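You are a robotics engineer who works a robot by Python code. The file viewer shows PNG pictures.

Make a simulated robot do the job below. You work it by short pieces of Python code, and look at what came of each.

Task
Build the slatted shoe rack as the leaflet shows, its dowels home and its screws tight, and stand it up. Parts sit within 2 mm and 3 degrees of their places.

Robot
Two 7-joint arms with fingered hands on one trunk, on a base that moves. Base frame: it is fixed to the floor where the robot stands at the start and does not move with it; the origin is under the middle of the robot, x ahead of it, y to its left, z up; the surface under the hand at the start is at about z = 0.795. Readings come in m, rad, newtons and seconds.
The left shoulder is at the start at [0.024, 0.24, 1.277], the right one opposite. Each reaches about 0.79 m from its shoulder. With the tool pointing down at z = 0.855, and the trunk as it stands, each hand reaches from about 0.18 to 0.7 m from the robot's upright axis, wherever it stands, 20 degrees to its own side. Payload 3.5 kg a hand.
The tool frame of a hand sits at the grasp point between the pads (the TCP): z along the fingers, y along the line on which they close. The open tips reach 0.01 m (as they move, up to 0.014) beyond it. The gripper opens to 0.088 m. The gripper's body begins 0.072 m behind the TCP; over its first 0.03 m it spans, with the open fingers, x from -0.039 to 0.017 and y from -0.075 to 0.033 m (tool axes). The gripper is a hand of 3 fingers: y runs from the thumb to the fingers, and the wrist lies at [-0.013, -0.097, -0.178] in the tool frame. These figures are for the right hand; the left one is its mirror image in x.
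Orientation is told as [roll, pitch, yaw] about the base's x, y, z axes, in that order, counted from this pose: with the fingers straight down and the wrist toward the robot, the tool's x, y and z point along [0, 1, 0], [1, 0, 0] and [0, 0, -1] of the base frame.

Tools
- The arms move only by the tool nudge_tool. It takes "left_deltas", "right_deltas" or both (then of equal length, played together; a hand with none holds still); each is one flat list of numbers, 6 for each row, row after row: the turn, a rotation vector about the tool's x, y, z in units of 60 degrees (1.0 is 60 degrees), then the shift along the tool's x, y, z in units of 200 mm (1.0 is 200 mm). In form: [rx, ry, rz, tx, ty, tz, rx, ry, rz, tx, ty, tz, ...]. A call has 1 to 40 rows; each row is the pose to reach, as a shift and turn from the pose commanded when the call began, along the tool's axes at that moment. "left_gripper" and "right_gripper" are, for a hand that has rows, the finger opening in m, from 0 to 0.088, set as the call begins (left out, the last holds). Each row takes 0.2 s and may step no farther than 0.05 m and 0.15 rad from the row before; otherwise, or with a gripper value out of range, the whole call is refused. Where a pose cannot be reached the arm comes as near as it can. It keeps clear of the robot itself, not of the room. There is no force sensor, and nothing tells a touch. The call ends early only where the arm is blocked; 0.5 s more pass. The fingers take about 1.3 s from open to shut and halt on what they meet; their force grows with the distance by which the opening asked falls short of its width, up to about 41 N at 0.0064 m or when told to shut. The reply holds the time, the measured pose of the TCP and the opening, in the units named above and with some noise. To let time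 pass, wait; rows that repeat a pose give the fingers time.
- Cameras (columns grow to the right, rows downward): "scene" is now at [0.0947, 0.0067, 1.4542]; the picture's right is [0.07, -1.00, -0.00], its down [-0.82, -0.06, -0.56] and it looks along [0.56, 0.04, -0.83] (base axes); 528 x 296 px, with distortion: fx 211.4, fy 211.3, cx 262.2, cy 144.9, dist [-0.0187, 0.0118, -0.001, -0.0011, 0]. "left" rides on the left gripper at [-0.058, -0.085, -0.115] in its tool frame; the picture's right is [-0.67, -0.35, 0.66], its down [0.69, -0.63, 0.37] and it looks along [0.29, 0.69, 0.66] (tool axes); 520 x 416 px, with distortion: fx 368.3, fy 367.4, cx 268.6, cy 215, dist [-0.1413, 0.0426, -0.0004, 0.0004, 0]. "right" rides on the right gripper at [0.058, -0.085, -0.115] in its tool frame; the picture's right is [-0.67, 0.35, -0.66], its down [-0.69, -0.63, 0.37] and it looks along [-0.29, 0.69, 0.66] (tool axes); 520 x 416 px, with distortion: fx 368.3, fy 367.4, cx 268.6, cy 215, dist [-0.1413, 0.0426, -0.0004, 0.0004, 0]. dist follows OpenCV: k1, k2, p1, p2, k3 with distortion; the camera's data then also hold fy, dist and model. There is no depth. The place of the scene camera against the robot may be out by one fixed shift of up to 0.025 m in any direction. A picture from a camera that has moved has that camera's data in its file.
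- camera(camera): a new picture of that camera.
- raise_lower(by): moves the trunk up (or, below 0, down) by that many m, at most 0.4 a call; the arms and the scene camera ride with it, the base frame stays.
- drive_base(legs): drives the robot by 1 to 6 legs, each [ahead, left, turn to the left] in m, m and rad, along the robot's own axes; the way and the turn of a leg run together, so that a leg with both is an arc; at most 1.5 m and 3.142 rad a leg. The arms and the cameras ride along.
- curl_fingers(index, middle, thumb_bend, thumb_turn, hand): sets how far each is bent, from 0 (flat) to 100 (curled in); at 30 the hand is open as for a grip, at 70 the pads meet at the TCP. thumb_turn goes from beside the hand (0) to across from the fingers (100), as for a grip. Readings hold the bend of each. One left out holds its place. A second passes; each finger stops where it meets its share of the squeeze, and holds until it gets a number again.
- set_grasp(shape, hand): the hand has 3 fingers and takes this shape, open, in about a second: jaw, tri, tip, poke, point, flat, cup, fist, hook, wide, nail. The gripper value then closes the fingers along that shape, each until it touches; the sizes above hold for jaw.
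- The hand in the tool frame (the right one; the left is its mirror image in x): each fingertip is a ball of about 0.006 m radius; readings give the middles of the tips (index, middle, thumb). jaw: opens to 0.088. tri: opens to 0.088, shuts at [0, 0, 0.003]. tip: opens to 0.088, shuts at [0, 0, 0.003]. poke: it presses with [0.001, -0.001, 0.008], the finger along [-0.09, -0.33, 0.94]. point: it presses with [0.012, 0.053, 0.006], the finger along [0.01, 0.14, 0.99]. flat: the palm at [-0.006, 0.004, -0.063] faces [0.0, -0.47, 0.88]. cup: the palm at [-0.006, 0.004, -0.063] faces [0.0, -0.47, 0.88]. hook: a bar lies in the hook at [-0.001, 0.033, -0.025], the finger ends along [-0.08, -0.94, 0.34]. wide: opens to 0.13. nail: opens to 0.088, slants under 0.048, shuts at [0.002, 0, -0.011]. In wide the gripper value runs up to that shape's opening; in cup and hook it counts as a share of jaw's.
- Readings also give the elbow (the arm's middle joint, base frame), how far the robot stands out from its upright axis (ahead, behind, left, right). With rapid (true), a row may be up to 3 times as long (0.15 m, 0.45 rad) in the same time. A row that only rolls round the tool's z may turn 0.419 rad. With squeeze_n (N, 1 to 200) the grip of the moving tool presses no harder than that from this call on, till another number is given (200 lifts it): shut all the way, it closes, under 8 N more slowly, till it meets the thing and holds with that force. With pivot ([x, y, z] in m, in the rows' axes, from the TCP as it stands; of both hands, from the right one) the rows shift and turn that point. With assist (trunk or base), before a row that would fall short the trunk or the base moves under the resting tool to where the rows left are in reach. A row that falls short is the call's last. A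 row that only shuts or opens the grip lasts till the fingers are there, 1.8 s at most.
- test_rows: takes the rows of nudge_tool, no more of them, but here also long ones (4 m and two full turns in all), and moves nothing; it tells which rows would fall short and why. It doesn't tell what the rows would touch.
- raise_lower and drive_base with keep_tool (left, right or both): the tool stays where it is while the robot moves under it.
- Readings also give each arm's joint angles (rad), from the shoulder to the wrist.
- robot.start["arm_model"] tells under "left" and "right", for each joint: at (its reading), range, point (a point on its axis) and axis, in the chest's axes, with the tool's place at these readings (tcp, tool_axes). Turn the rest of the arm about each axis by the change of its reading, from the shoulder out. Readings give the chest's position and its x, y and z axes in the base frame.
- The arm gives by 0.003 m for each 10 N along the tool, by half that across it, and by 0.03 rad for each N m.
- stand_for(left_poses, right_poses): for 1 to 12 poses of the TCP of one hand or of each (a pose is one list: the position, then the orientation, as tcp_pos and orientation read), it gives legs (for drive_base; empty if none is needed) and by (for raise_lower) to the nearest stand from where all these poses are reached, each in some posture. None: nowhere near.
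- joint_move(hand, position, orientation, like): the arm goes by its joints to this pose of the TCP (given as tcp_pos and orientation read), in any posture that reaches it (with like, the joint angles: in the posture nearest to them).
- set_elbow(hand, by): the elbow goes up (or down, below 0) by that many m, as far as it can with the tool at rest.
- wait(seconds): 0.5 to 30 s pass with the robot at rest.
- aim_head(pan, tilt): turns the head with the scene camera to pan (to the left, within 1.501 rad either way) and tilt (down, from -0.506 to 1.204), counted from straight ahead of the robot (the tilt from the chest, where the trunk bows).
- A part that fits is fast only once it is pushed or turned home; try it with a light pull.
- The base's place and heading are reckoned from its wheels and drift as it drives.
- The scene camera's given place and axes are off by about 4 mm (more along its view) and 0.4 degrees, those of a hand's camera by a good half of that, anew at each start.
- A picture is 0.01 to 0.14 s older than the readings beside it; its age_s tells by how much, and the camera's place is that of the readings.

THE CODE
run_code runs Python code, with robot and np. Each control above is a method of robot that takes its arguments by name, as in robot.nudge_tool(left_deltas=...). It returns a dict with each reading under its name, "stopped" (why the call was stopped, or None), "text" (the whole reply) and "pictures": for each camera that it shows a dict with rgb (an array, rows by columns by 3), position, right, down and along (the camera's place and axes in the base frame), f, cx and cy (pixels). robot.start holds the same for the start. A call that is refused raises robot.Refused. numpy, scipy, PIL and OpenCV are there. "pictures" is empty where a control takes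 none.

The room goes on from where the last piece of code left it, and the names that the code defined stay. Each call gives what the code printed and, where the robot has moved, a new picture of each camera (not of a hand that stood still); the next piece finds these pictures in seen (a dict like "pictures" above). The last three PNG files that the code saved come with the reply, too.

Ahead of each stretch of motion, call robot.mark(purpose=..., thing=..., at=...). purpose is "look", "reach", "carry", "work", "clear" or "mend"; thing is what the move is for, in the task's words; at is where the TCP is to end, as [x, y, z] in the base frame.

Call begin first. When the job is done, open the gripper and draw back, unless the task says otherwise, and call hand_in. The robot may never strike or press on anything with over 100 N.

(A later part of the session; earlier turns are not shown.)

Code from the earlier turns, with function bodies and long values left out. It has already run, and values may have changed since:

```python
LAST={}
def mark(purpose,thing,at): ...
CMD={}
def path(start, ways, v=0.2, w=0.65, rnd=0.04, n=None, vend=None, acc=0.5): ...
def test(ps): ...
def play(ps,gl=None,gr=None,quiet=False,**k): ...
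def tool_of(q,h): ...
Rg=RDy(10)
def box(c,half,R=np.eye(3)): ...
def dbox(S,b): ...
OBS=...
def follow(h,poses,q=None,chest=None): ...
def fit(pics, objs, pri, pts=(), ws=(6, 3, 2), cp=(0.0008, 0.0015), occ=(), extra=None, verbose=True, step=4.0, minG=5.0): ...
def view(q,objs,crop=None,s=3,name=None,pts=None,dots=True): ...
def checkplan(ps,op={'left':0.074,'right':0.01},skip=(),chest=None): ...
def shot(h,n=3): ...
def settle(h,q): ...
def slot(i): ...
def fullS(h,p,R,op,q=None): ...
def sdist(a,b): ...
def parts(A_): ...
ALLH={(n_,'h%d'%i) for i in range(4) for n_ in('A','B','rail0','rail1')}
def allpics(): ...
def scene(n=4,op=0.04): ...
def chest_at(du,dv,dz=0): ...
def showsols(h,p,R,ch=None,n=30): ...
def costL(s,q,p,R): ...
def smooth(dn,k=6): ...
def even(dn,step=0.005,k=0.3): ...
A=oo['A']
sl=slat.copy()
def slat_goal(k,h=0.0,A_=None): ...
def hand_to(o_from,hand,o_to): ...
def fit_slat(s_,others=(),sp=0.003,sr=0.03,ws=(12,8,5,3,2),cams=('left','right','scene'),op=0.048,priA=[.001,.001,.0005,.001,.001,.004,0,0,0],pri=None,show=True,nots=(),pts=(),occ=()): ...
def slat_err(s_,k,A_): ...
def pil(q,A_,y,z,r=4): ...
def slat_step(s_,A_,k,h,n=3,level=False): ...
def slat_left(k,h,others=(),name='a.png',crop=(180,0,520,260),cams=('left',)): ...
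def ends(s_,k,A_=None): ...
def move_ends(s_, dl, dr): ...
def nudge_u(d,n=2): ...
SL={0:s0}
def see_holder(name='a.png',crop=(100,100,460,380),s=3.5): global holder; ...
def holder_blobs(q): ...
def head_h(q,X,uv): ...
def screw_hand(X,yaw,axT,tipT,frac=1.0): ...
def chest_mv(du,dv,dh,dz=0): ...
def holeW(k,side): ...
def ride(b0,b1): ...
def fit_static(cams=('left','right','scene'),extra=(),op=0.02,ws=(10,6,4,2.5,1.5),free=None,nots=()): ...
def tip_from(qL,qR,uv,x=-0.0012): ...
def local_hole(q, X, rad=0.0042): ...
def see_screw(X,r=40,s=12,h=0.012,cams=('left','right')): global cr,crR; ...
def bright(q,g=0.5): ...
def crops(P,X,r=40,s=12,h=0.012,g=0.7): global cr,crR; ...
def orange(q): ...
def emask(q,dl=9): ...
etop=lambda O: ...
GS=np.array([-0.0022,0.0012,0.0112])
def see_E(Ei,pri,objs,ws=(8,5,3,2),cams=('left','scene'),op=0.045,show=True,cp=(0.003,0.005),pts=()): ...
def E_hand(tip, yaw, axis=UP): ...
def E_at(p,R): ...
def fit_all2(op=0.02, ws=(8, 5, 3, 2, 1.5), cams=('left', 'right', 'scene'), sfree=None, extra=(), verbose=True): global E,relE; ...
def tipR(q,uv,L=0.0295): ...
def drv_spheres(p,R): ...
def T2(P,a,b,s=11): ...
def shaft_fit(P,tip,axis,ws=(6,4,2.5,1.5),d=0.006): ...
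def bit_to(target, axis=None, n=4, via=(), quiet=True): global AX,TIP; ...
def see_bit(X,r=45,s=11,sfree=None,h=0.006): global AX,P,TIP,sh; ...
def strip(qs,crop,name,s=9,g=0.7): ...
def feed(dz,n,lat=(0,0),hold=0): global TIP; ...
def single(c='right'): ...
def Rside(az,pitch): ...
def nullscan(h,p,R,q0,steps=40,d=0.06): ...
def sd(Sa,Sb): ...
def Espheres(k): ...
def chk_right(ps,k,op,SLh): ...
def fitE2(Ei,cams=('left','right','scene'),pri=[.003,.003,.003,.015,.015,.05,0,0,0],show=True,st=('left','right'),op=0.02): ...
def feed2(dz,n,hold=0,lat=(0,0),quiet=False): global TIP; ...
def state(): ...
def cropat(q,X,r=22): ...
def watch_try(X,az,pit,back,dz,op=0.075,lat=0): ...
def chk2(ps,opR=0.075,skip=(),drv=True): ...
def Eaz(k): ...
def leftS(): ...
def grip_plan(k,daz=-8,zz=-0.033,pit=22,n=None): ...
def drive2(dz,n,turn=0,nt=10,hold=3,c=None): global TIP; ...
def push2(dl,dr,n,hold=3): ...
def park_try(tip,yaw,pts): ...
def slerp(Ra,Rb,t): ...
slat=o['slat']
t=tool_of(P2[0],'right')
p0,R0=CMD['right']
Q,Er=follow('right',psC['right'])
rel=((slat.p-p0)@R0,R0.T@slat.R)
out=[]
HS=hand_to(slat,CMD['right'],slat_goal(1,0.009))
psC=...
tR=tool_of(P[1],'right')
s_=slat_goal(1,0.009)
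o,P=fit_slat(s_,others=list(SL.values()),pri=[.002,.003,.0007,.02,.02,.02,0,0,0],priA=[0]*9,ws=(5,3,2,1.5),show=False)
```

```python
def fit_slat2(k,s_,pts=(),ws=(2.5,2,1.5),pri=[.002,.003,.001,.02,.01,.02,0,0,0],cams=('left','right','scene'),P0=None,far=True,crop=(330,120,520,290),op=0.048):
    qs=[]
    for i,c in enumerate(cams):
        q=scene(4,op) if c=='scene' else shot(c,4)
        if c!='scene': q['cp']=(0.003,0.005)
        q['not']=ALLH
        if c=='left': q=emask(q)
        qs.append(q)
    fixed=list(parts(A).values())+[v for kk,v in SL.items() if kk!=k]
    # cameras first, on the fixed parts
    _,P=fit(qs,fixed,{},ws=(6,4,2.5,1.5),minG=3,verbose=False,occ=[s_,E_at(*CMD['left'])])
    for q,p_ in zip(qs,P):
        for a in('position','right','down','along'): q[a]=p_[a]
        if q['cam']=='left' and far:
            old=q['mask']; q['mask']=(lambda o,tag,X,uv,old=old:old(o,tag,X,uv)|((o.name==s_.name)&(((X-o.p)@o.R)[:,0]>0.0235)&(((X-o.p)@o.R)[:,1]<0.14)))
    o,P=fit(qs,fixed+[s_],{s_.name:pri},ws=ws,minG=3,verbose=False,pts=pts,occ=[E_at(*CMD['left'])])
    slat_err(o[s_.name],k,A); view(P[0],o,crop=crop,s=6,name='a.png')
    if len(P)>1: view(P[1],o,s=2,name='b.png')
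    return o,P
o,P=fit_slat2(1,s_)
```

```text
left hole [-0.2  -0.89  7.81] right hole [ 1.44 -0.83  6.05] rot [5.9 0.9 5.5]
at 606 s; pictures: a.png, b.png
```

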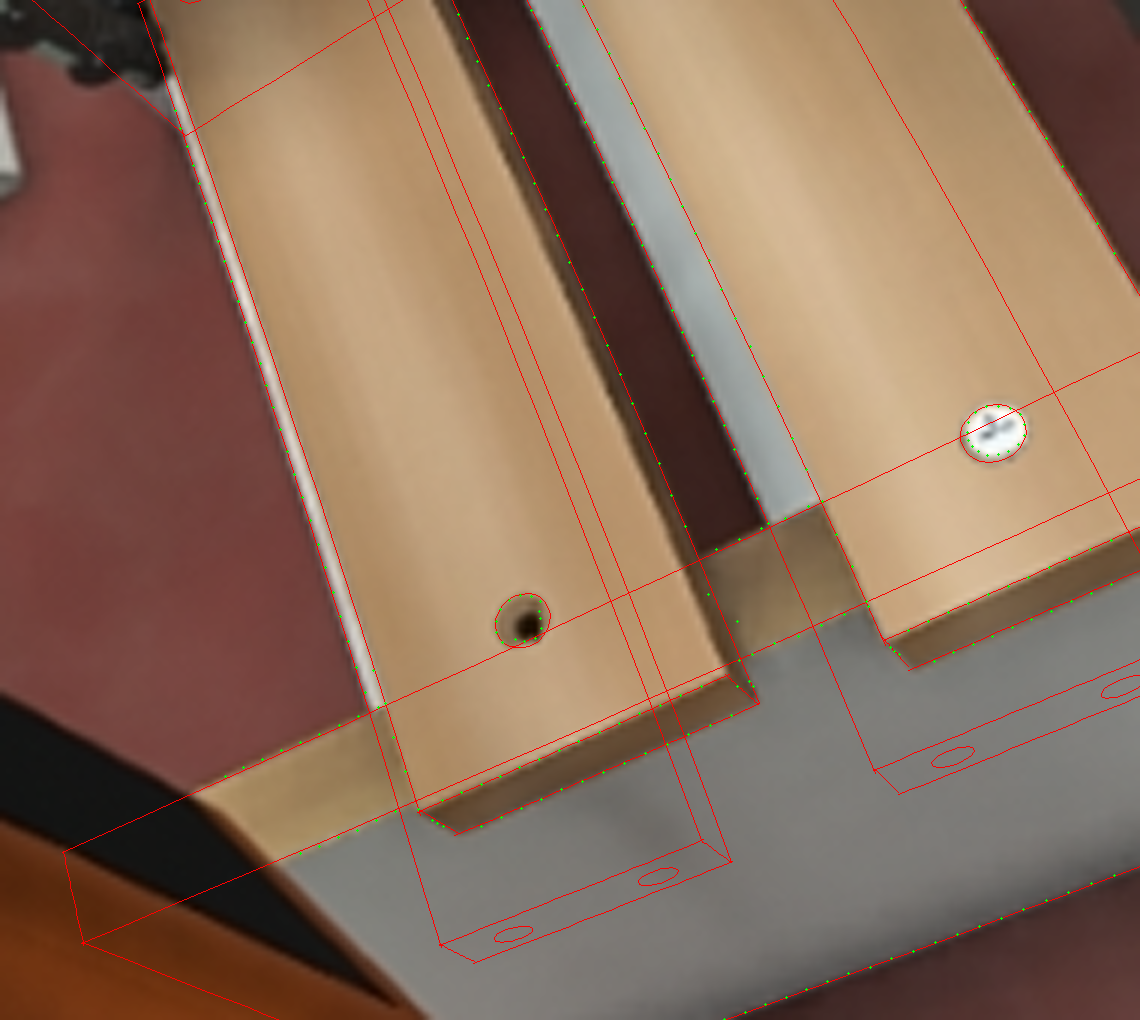

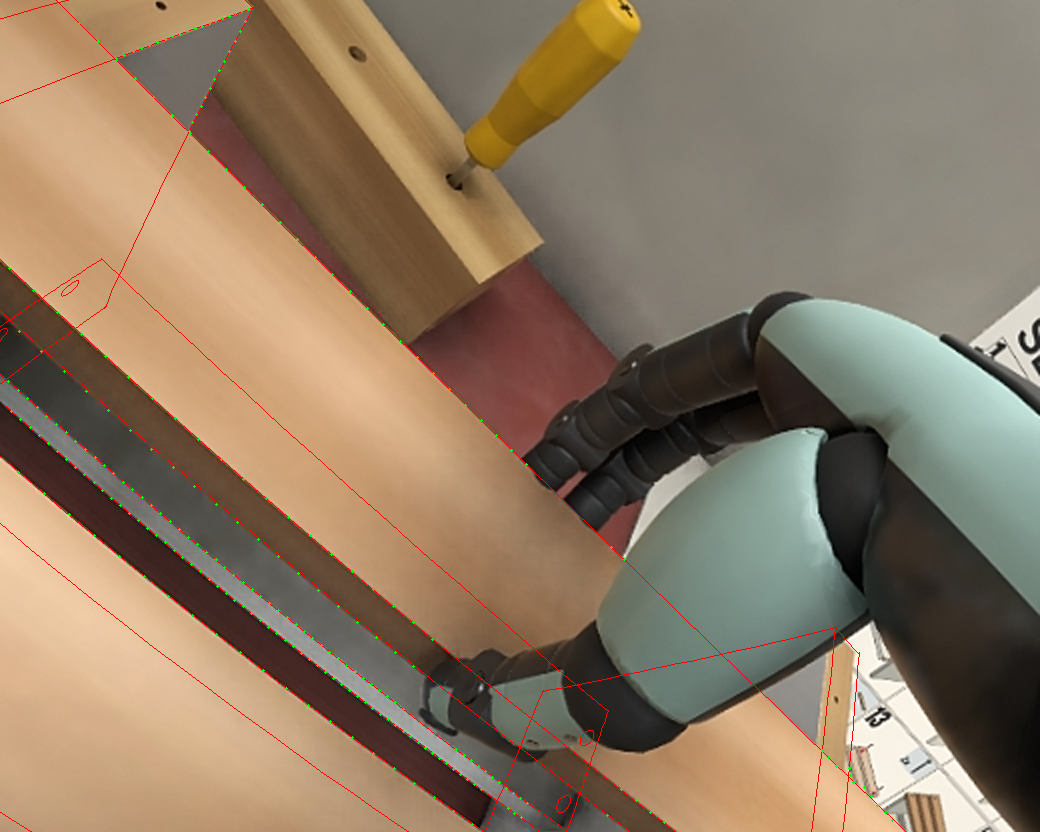

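```python
s_=o['s1']; settle('right',P[1]); el,er=ends(s_,1)
tg=np.array([0.0001,0.0004,0.0])
H1=move_ends(s_,tg-el+[0,0,0.004],tg-er+[0,0,0.004]); H2=(H1[0]-[0,0,0.0025],H1[1])
r=play({'right':path(CMD['right'],[H1,H2],n=5,rnd=0.001)})
s_=slat_goal(1,0.0015); o,P=fit_slat2(1,s_)
```

```text
right true-cmd mm [ 0.5  0.4 -2. ] mrad [10.5  5.8  1.8]
right n 5 at [0.5361 0.3804 0.9798] err mm [2.1 2.4 0.4] rot [-0.001  0.011 -0.003] grip 0.0414 q [ 0.84  0.41 -1.05  1.99  1.06 -2.16  2.07]
["right joints allow a turn about the tool's z of: [0.349, -5.585]"]
left hole [2.82 1.43 2.11] right hole [0.53 1.37 2.71] rot [-2.1  4.3 -7.7]
at 608 s; pictures: scene, right, a.png, b.png
```

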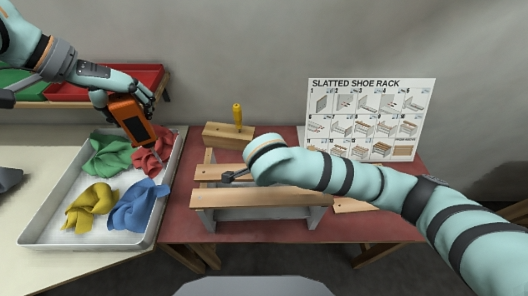

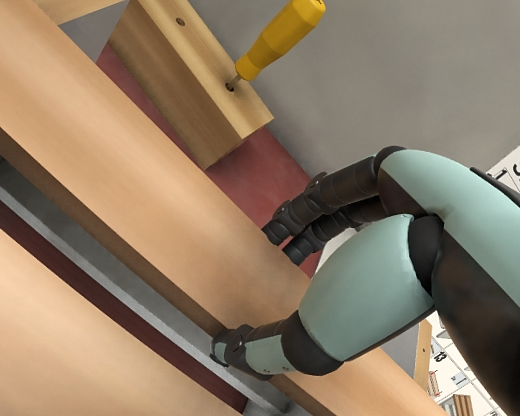

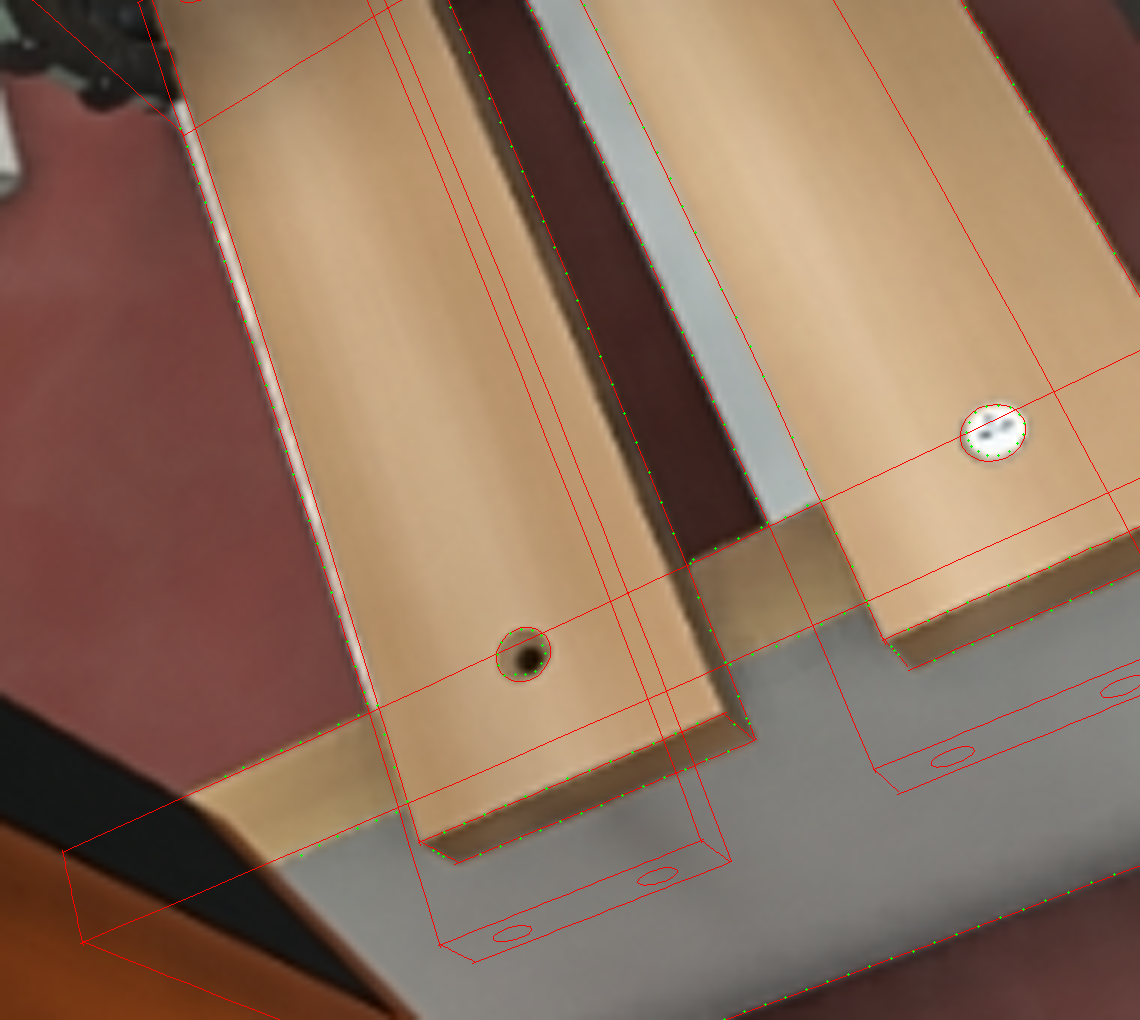

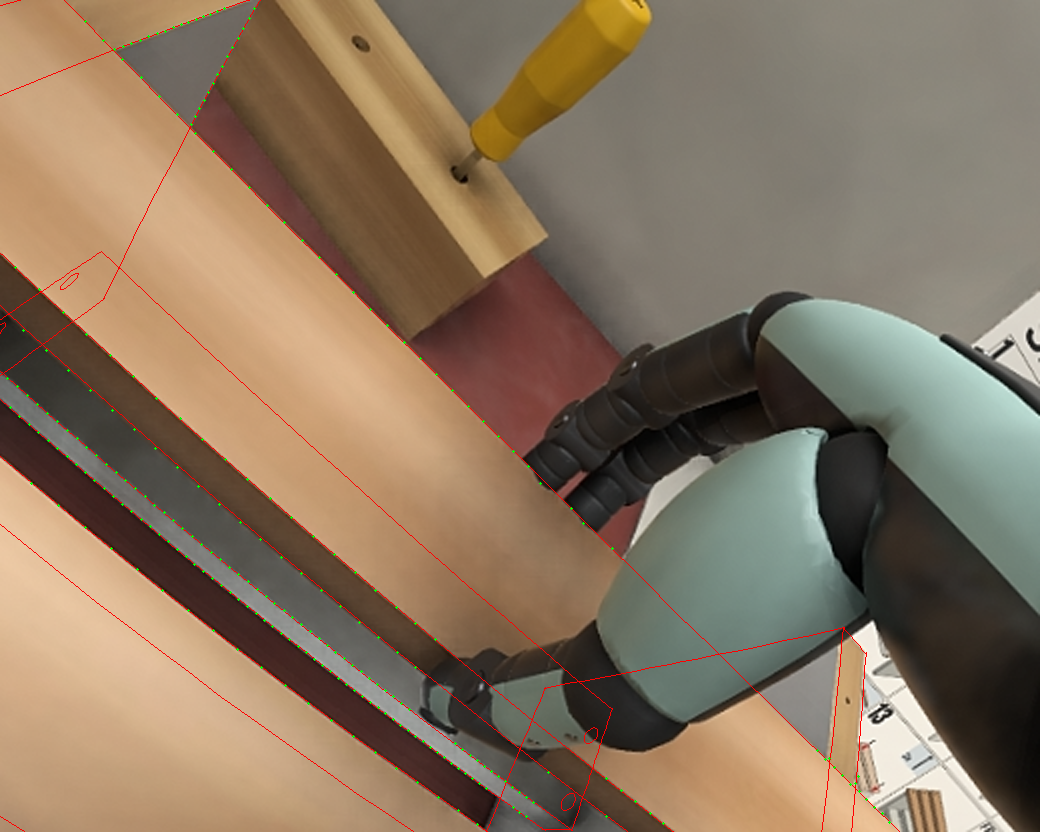

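```python
s_=o['s1']; settle('right',P[1]); el,er=ends(s_,1); m=(el+er)/2; d=(el-er)/2
H1=move_ends(s_,np.r_[(tg-m-0.55*d)[:2],-0.0005],np.r_[(tg-m+0.55*d)[:2],-0.0005]); H2=(H1[0]-[0,0,0.002],H1[1])
r=play({'right':path(CMD['right'],[H1],n=2)+[H2]})
s_=slat_goal(1,0.0005); o,P=fit_slat2(1,s_)
```

```text
right true-cmd mm [1.4 1.5 1.1] mrad [ 0.3  8.6 -3.3]
right n 3 at [0.5354 0.3796 0.9788] err mm [1.5 1.  0.8] rot [-0.002  0.011  0.001] grip 0.042 q [ 0.83  0.42 -1.06  2.    1.05 -2.15  2.06]
["right joints allow a turn about the tool's z of: [0.524, -5.585]"]
left hole [1.06 0.21 0.37] right hole [-2.46  0.14  3.26] rot [ -9.7  -1.8 -11.8]
at 609 s; pictures: scene, a.png, b.png
```

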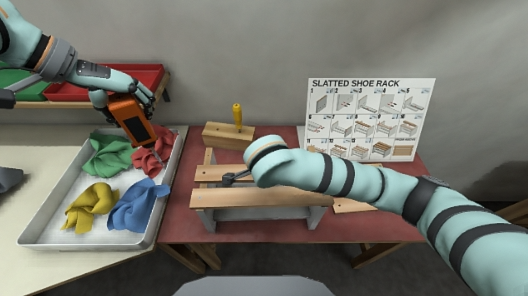

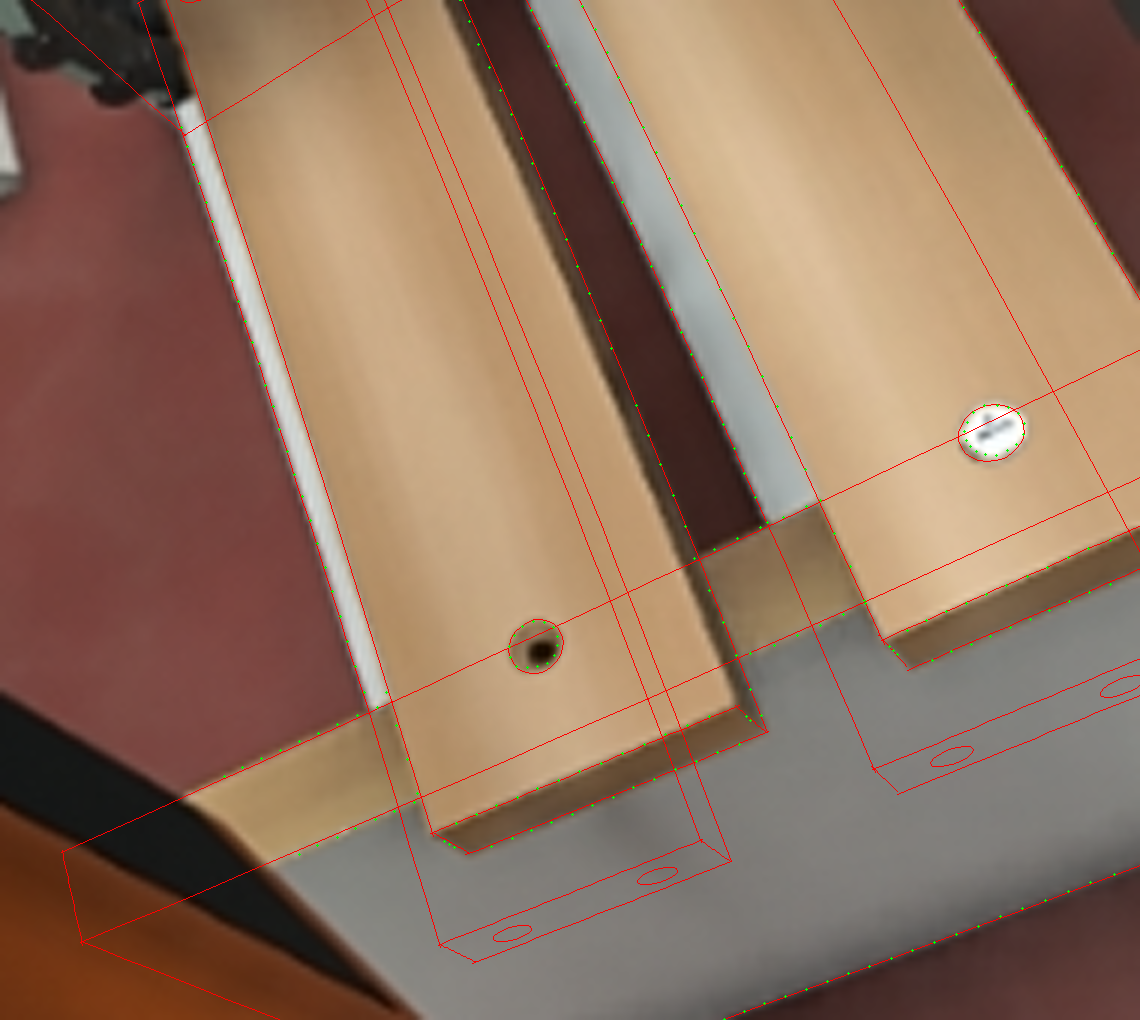

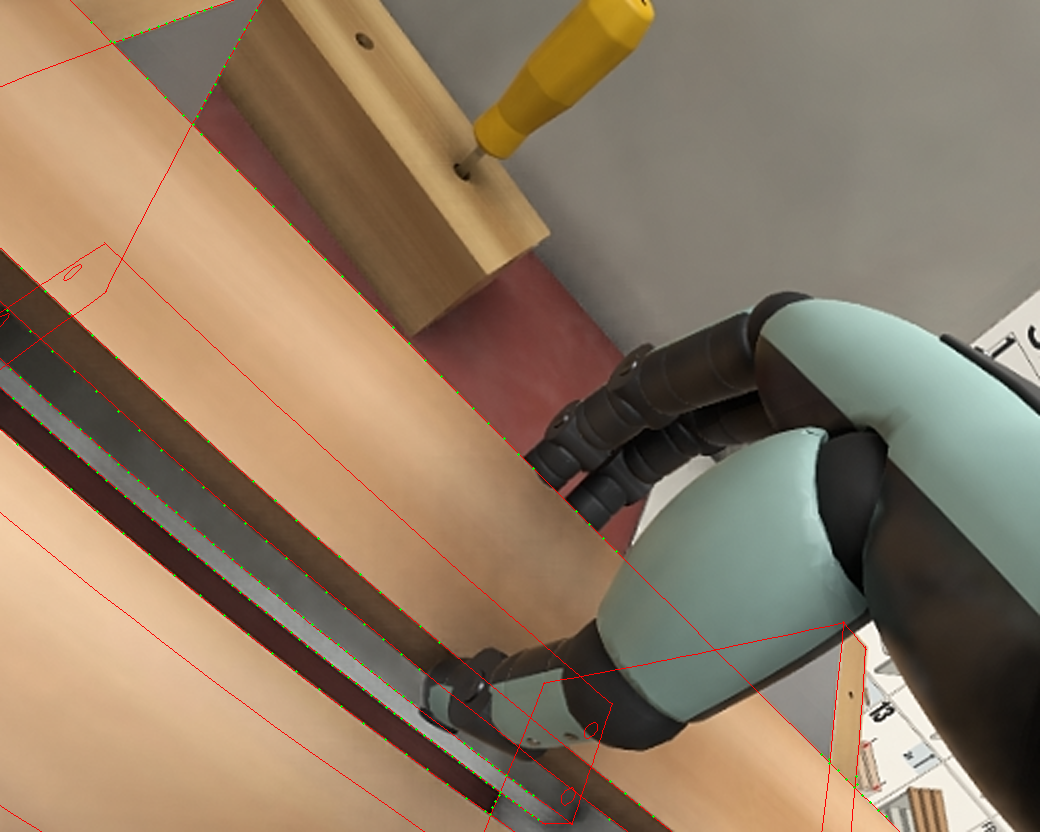

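```python
p0,R0=CMD['right']; H1=(p0+[0.0009,0,0],R0); H2=(H1[0]-[0,0,0.0018],R0)
r=play({'right':[H1,H2]})
s_=slat_goal(1,0.0003); o,P=fit_slat2(1,s_)
o,P=fit_slat2(1,s_,pri=[.002,.003,.0002,.001,.003,.02,0,0,0])
```

```text
right n 2 at [0.5358 0.3795 0.977 ] err mm [1.  1.  0.8] rot [0.    0.011 0.002] grip 0.0416 q [ 0.83  0.42 -1.06  1.99  1.04 -2.14  2.05]
["right joints allow a turn about the tool's z of: [0.524, -5.585]"]
left hole [1.28 0.59 0.9 ] right hole [-1.03  0.53  1.57] rot [-2.2 -1.4 -7.8]
left hole [1.41 0.47 0.52] right hole [-0.38  0.43  0.54] rot [ 0.  -2.8 -6. ]
at 610 s; pictures: scene, a.png, b.png
```

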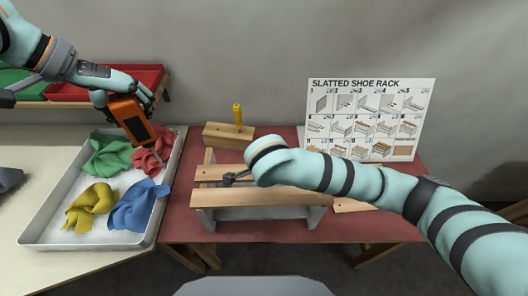

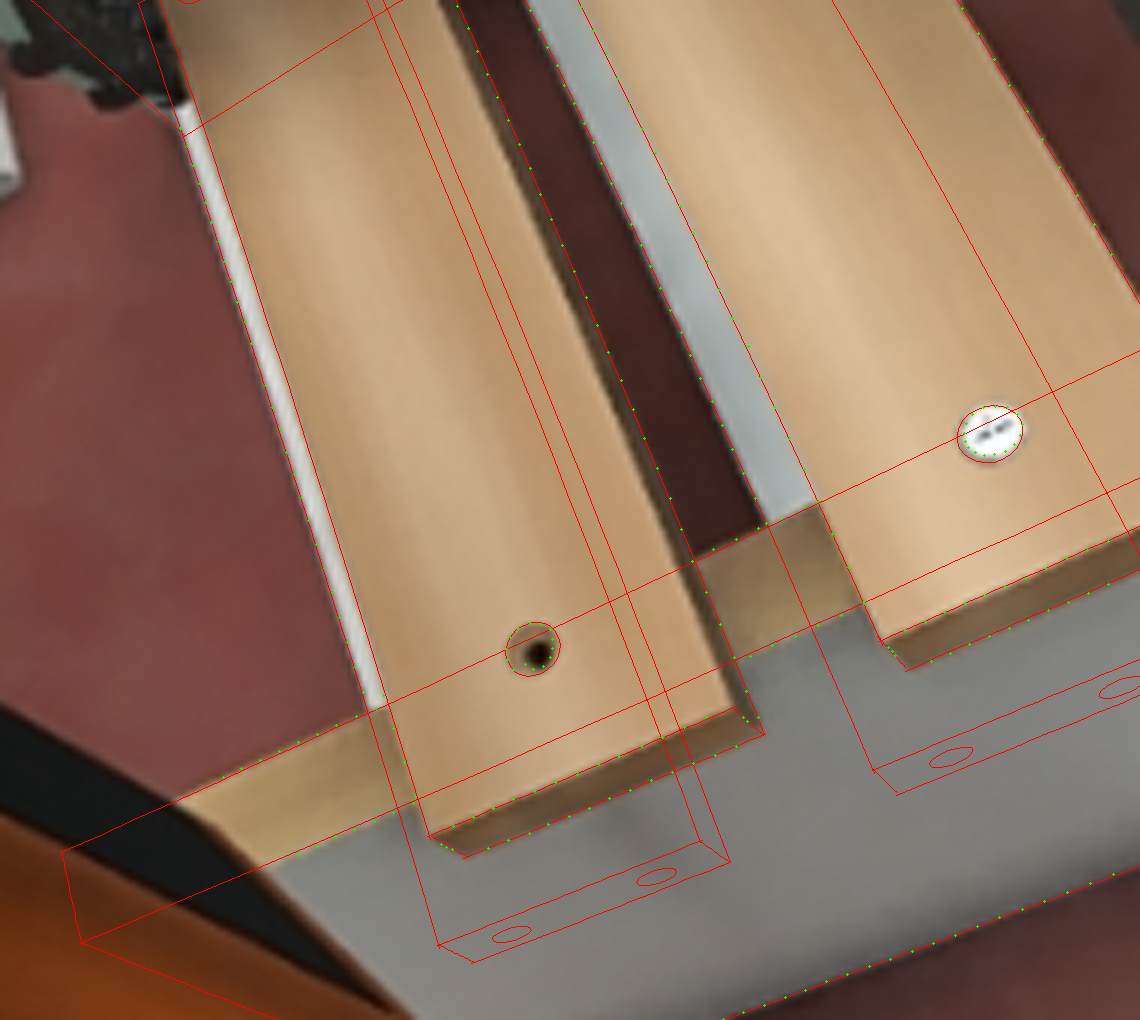

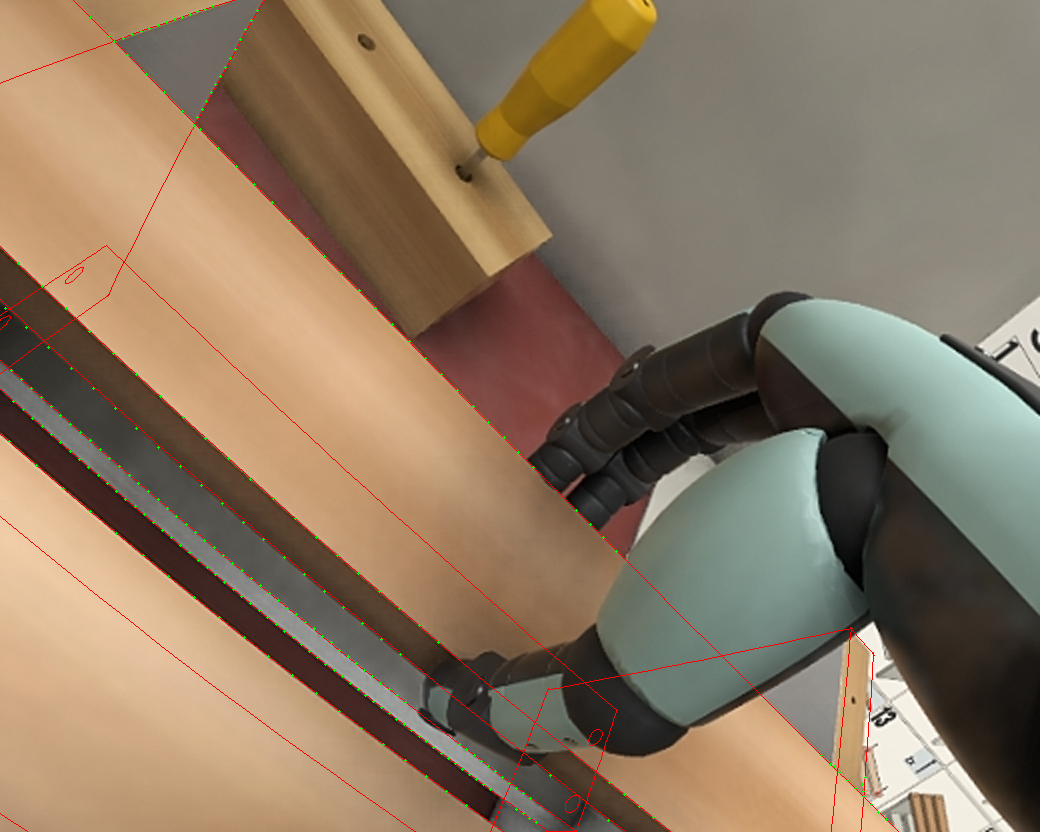

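```python
s_=o['s1']
H1=move_ends(s_,np.array([0,0,0.003]),np.array([0,0,-0.0003])); H2=move_ends(s_,np.array([-0.0014,0,0.003]),np.array([0,0,-0.0003])); H3=move_ends(s_,np.array([-0.0014,0,-0.0005]),np.array([0,0,-0.0005]))
r=play({'right':[H1,H2,H2,H3]})
s_=slat_goal(1,0.0003); o,P=fit_slat2(1,s_)
o,P=fit_slat2(1,s_,pri=[.002,.003,.0002,.001,.003,.02,0,0,0])
```

```text
right n 4 at [0.5332 0.3793 0.9783] err mm [-0.9  0.7  2.6] rot [-0.005  0.006 -0.005] grip 0.0422 q [ 0.83  0.42 -1.06  2.    1.04 -2.14  2.06]
["right joints allow a turn about the tool's z of: [0.524, -5.585]"]
left hole [1.11 0.34 0.72] right hole [-1.4   0.28  1.89] rot [-3.9 -1.7 -8.4]
left hole [1.14 0.28 0.48] right hole [-0.48  0.24  0.57] rot [-0.2 -3.4 -5.4]
at 611 s; pictures: scene, a.png, b.png
```

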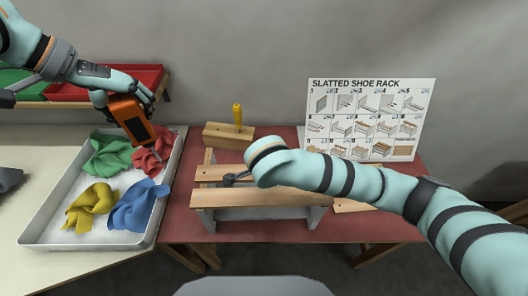

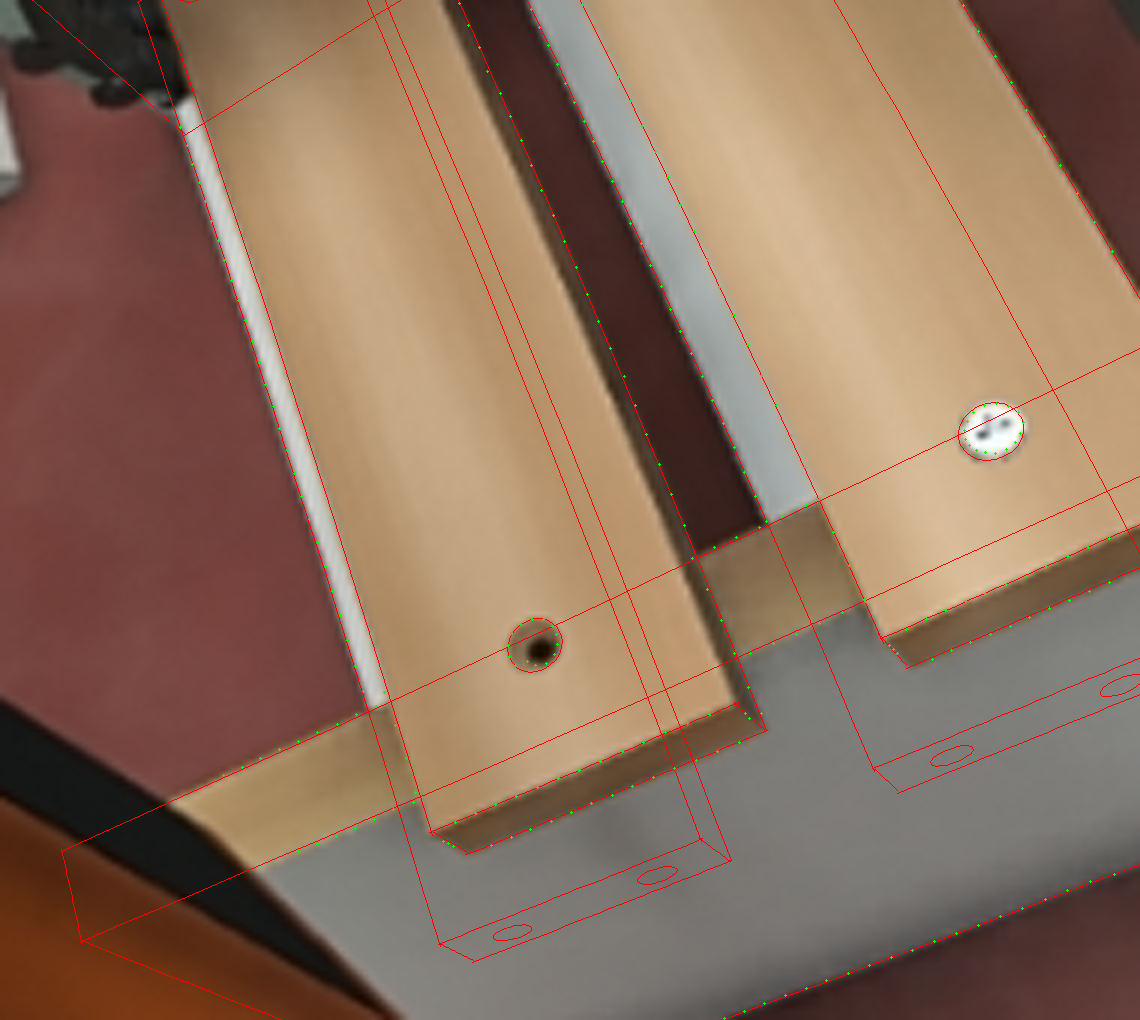

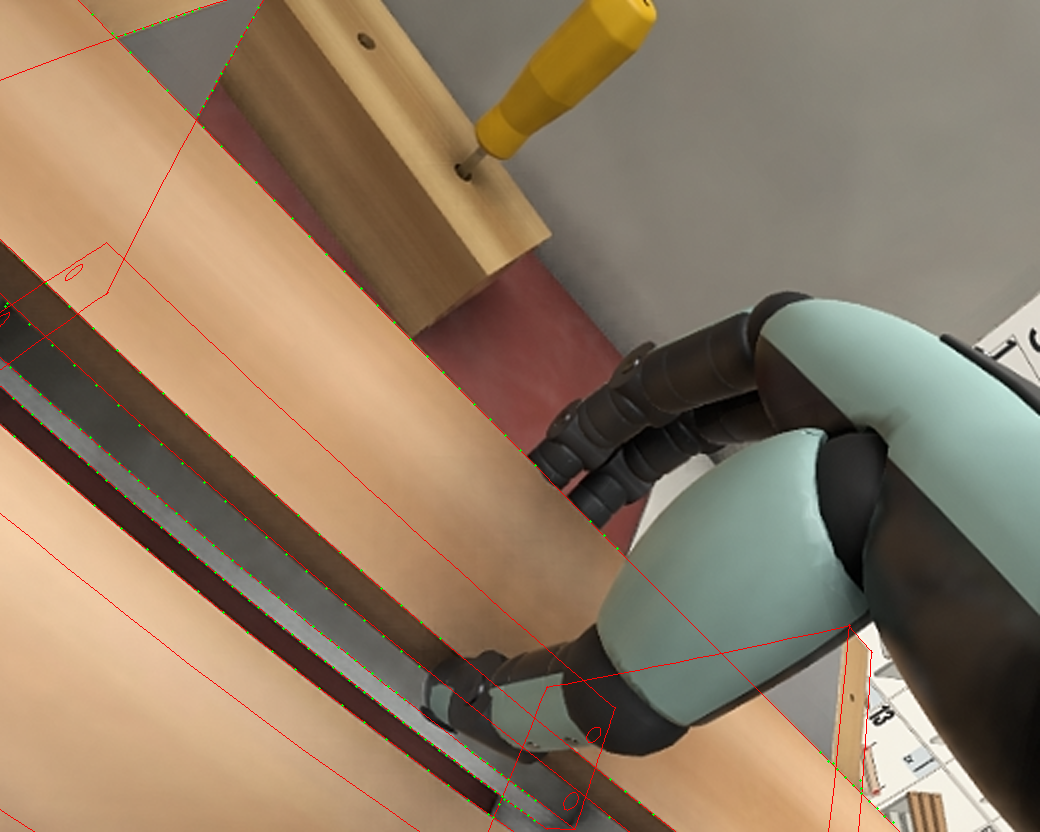

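```python
mark('clear','middle slat',CMD['right'][0])
p0,R0=CMD['right']; r=play({'right':[(p0-[0,0,0.0005],R0)]},gr=0.055); print(LAST['right_fingertips'])
o,P=fit_slat2(1,slat_goal(1,0.0003),pri=[.002,.003,.0002,.001,.003,.02,0,0,0],op=0.055)
```

```text
right n 1 at [0.535  0.3783 0.9744] err mm [ 0.9 -0.3 -0.8] rot [-0.003  0.01  -0.003] grip 0.0535 q [ 0.83  0.42 -1.06  1.99  1.03 -2.13  2.05]
["right joints allow a turn about the tool's z of: [0.524, -5.585]"]
[[0.0047, 0.0329, 0.0029], [-0.0087, 0.0326, 0.0033], [0.0001, -0.034, 0.0016]]
left hole [1.07 0.27 0.4 ] right hole [-0.76  0.22  0.49] rot [-0.2 -2.1 -6.2]
at 613 s; pictures: scene, right, a.png, b.png
```

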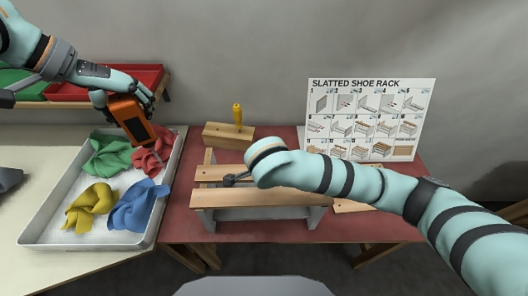

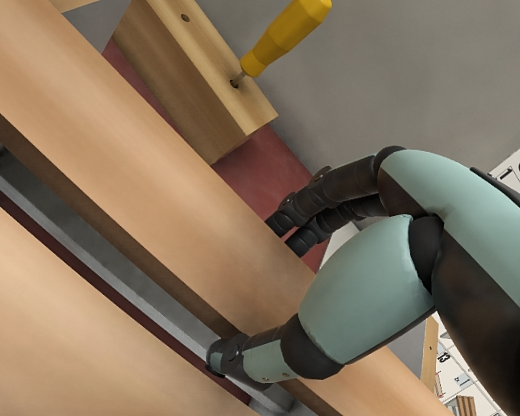

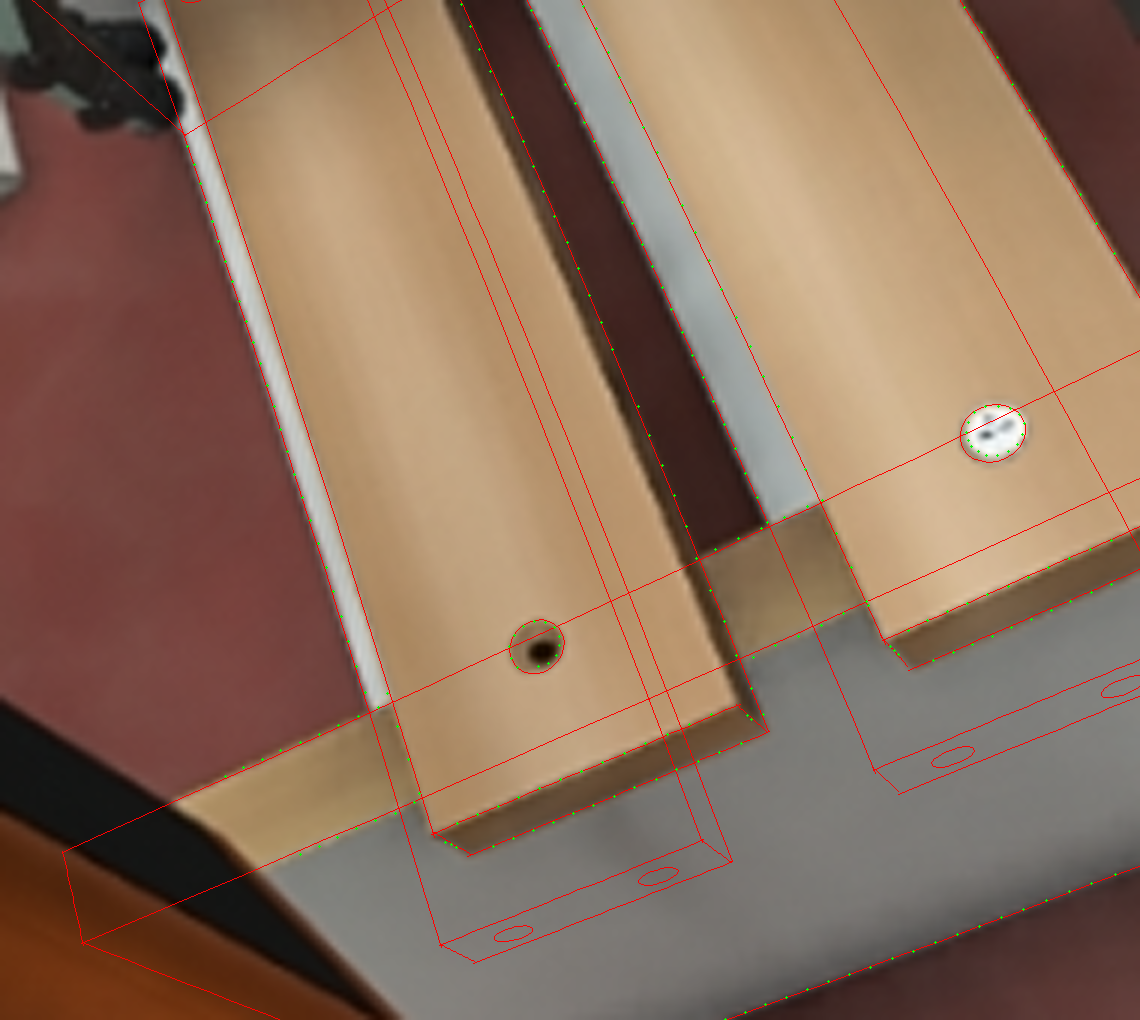

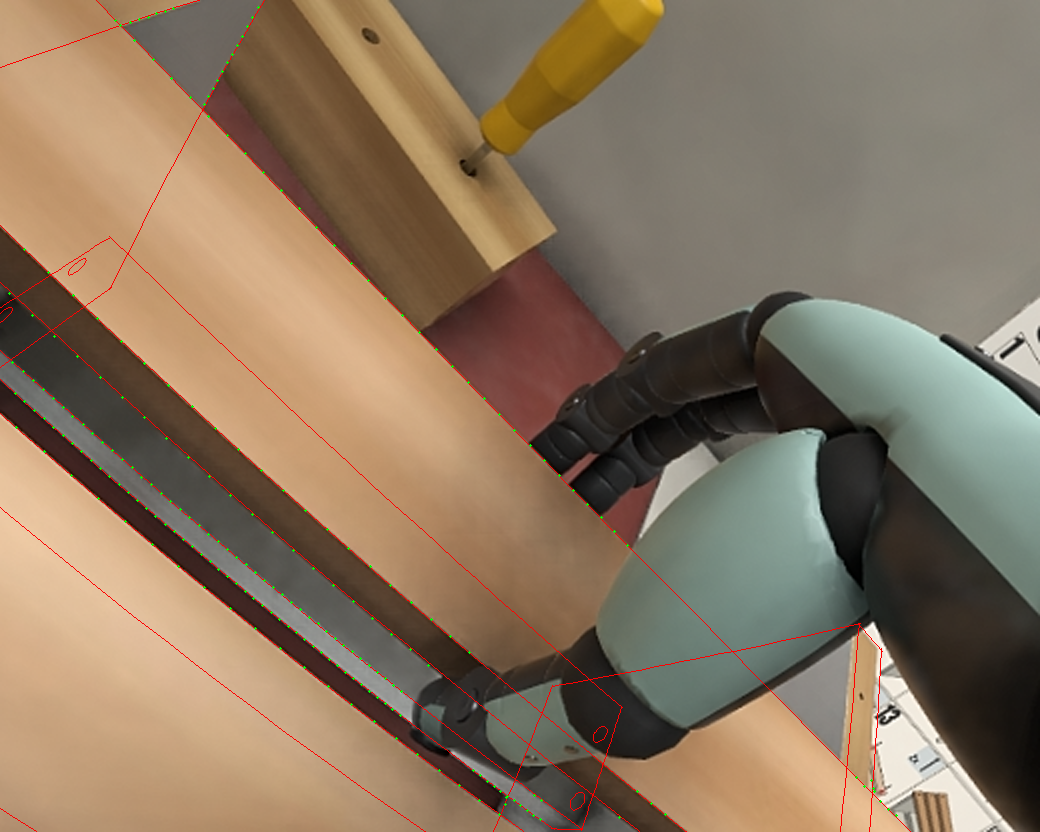

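```python
SL[1]=o['s1']; OBS['s1']=box(SL[1].p,SL[1].dim/2,SL[1].R); OBS['slats']=box([0.5195,-0.005,0.8025],[0.027,0.18,0.008],slat.R); settle('right',P[1])
p0,R0=CMD['right']; mark('clear','middle slat',p0+[0,0,0.03])
r=play({'right':path((p0,R0),[(p0+[-0.0008,0,0.028],R0)],n=3)},quiet=True)
def to_holder(i,via):
    Gs=slot(i)+GS; print('slot',slot(i),Gs)
    ps={'right':path(CMD['right'],via+[(Gs+[-0.012,0.012,0.085],Rg),(Gs+[0,0,0.02],Rg)],v=0.22,rnd=0.05)}
    checkplan(ps,op={'left':0.04,'right':0.02}); return ps,Gs
ps,Gs=to_holder(10,[(p0+[0.015,-0.04,0.055],R0),(np.array([0.605,0.13,1.03]),Rg)])
```

```text
right true-cmd mm [ 0.   0.1 -1.5] mrad [-1.1  5.9 -3.8]
["right joints allow a turn about the tool's z of: [0.349, -5.585]"]
slot [0.6409 0.0433 0.8215] [0.6387 0.0445 0.8327]
right ik err 0.0002 max dq [0.06 0.13 0.07 0.13 0.05 0.16 0.18] end [ 0.43  0.91 -0.64  1.43  1.03 -0.83  0.52] [(16, 's1'), (29, 's1'), (40, 's1'), (41, 's1'), (41, 's1'), (43, 's1'), (64, 's1'), (86, 's1'), (101, 'tr'), (100, 'tr'), (72, 'ho'), (37, 'ho'), (14, 'ho'), (7, 'ho')]
every row is in reach
at 614 s; pictures: scene, right
```

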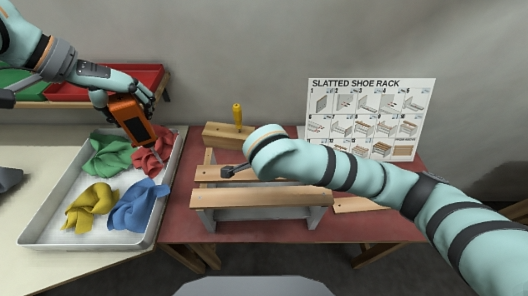

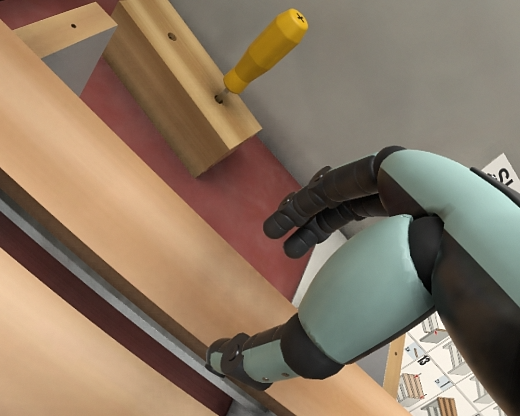

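```python
mark('reach','screw',Gs)
r=play(ps,gr=0.016,squeeze_n=4)
q=see_holder(); print(slot(10)+GS)
o,P=fit_slat2(1,SL[1],pri=[.002,.003,.0002,.001,.003,.02,0,0,0],cams=('left','scene'),crop=(280,0,520,290),op=0.02); SL[1]=o['s1']
q=see_holder(name='c.png')
```

```text
right n 14 at [0.6392 0.0456 0.8532] err mm [0.4 1.1 0.5] rot [-0.003  0.009 -0.002] grip 0.0175 q [ 0.43  0.91 -0.63  1.44  1.03 -0.86  0.54]
["right joints allow a turn about the tool's z of: [2.443, -1.396]"]
holder moved [-0.5  0.3  0. ]
right true-cmd mm [-2.4 -2.1 -1.3] mrad [-4.1 19.4 -2.7]
[0.6382 0.0448 0.8327]
left hole [1.35 0.2  0.34] right hole [1.76 0.21 0.29] rot [ 0.3 -3.9  1.4]
holder moved [-0.3  0.1  0. ]
right true-cmd mm [-0.3  0.1 -0. ] mrad [-4.1 19.4 -2.8]
at 618 s; pictures: scene, right, a.png, b.png, c.png
```

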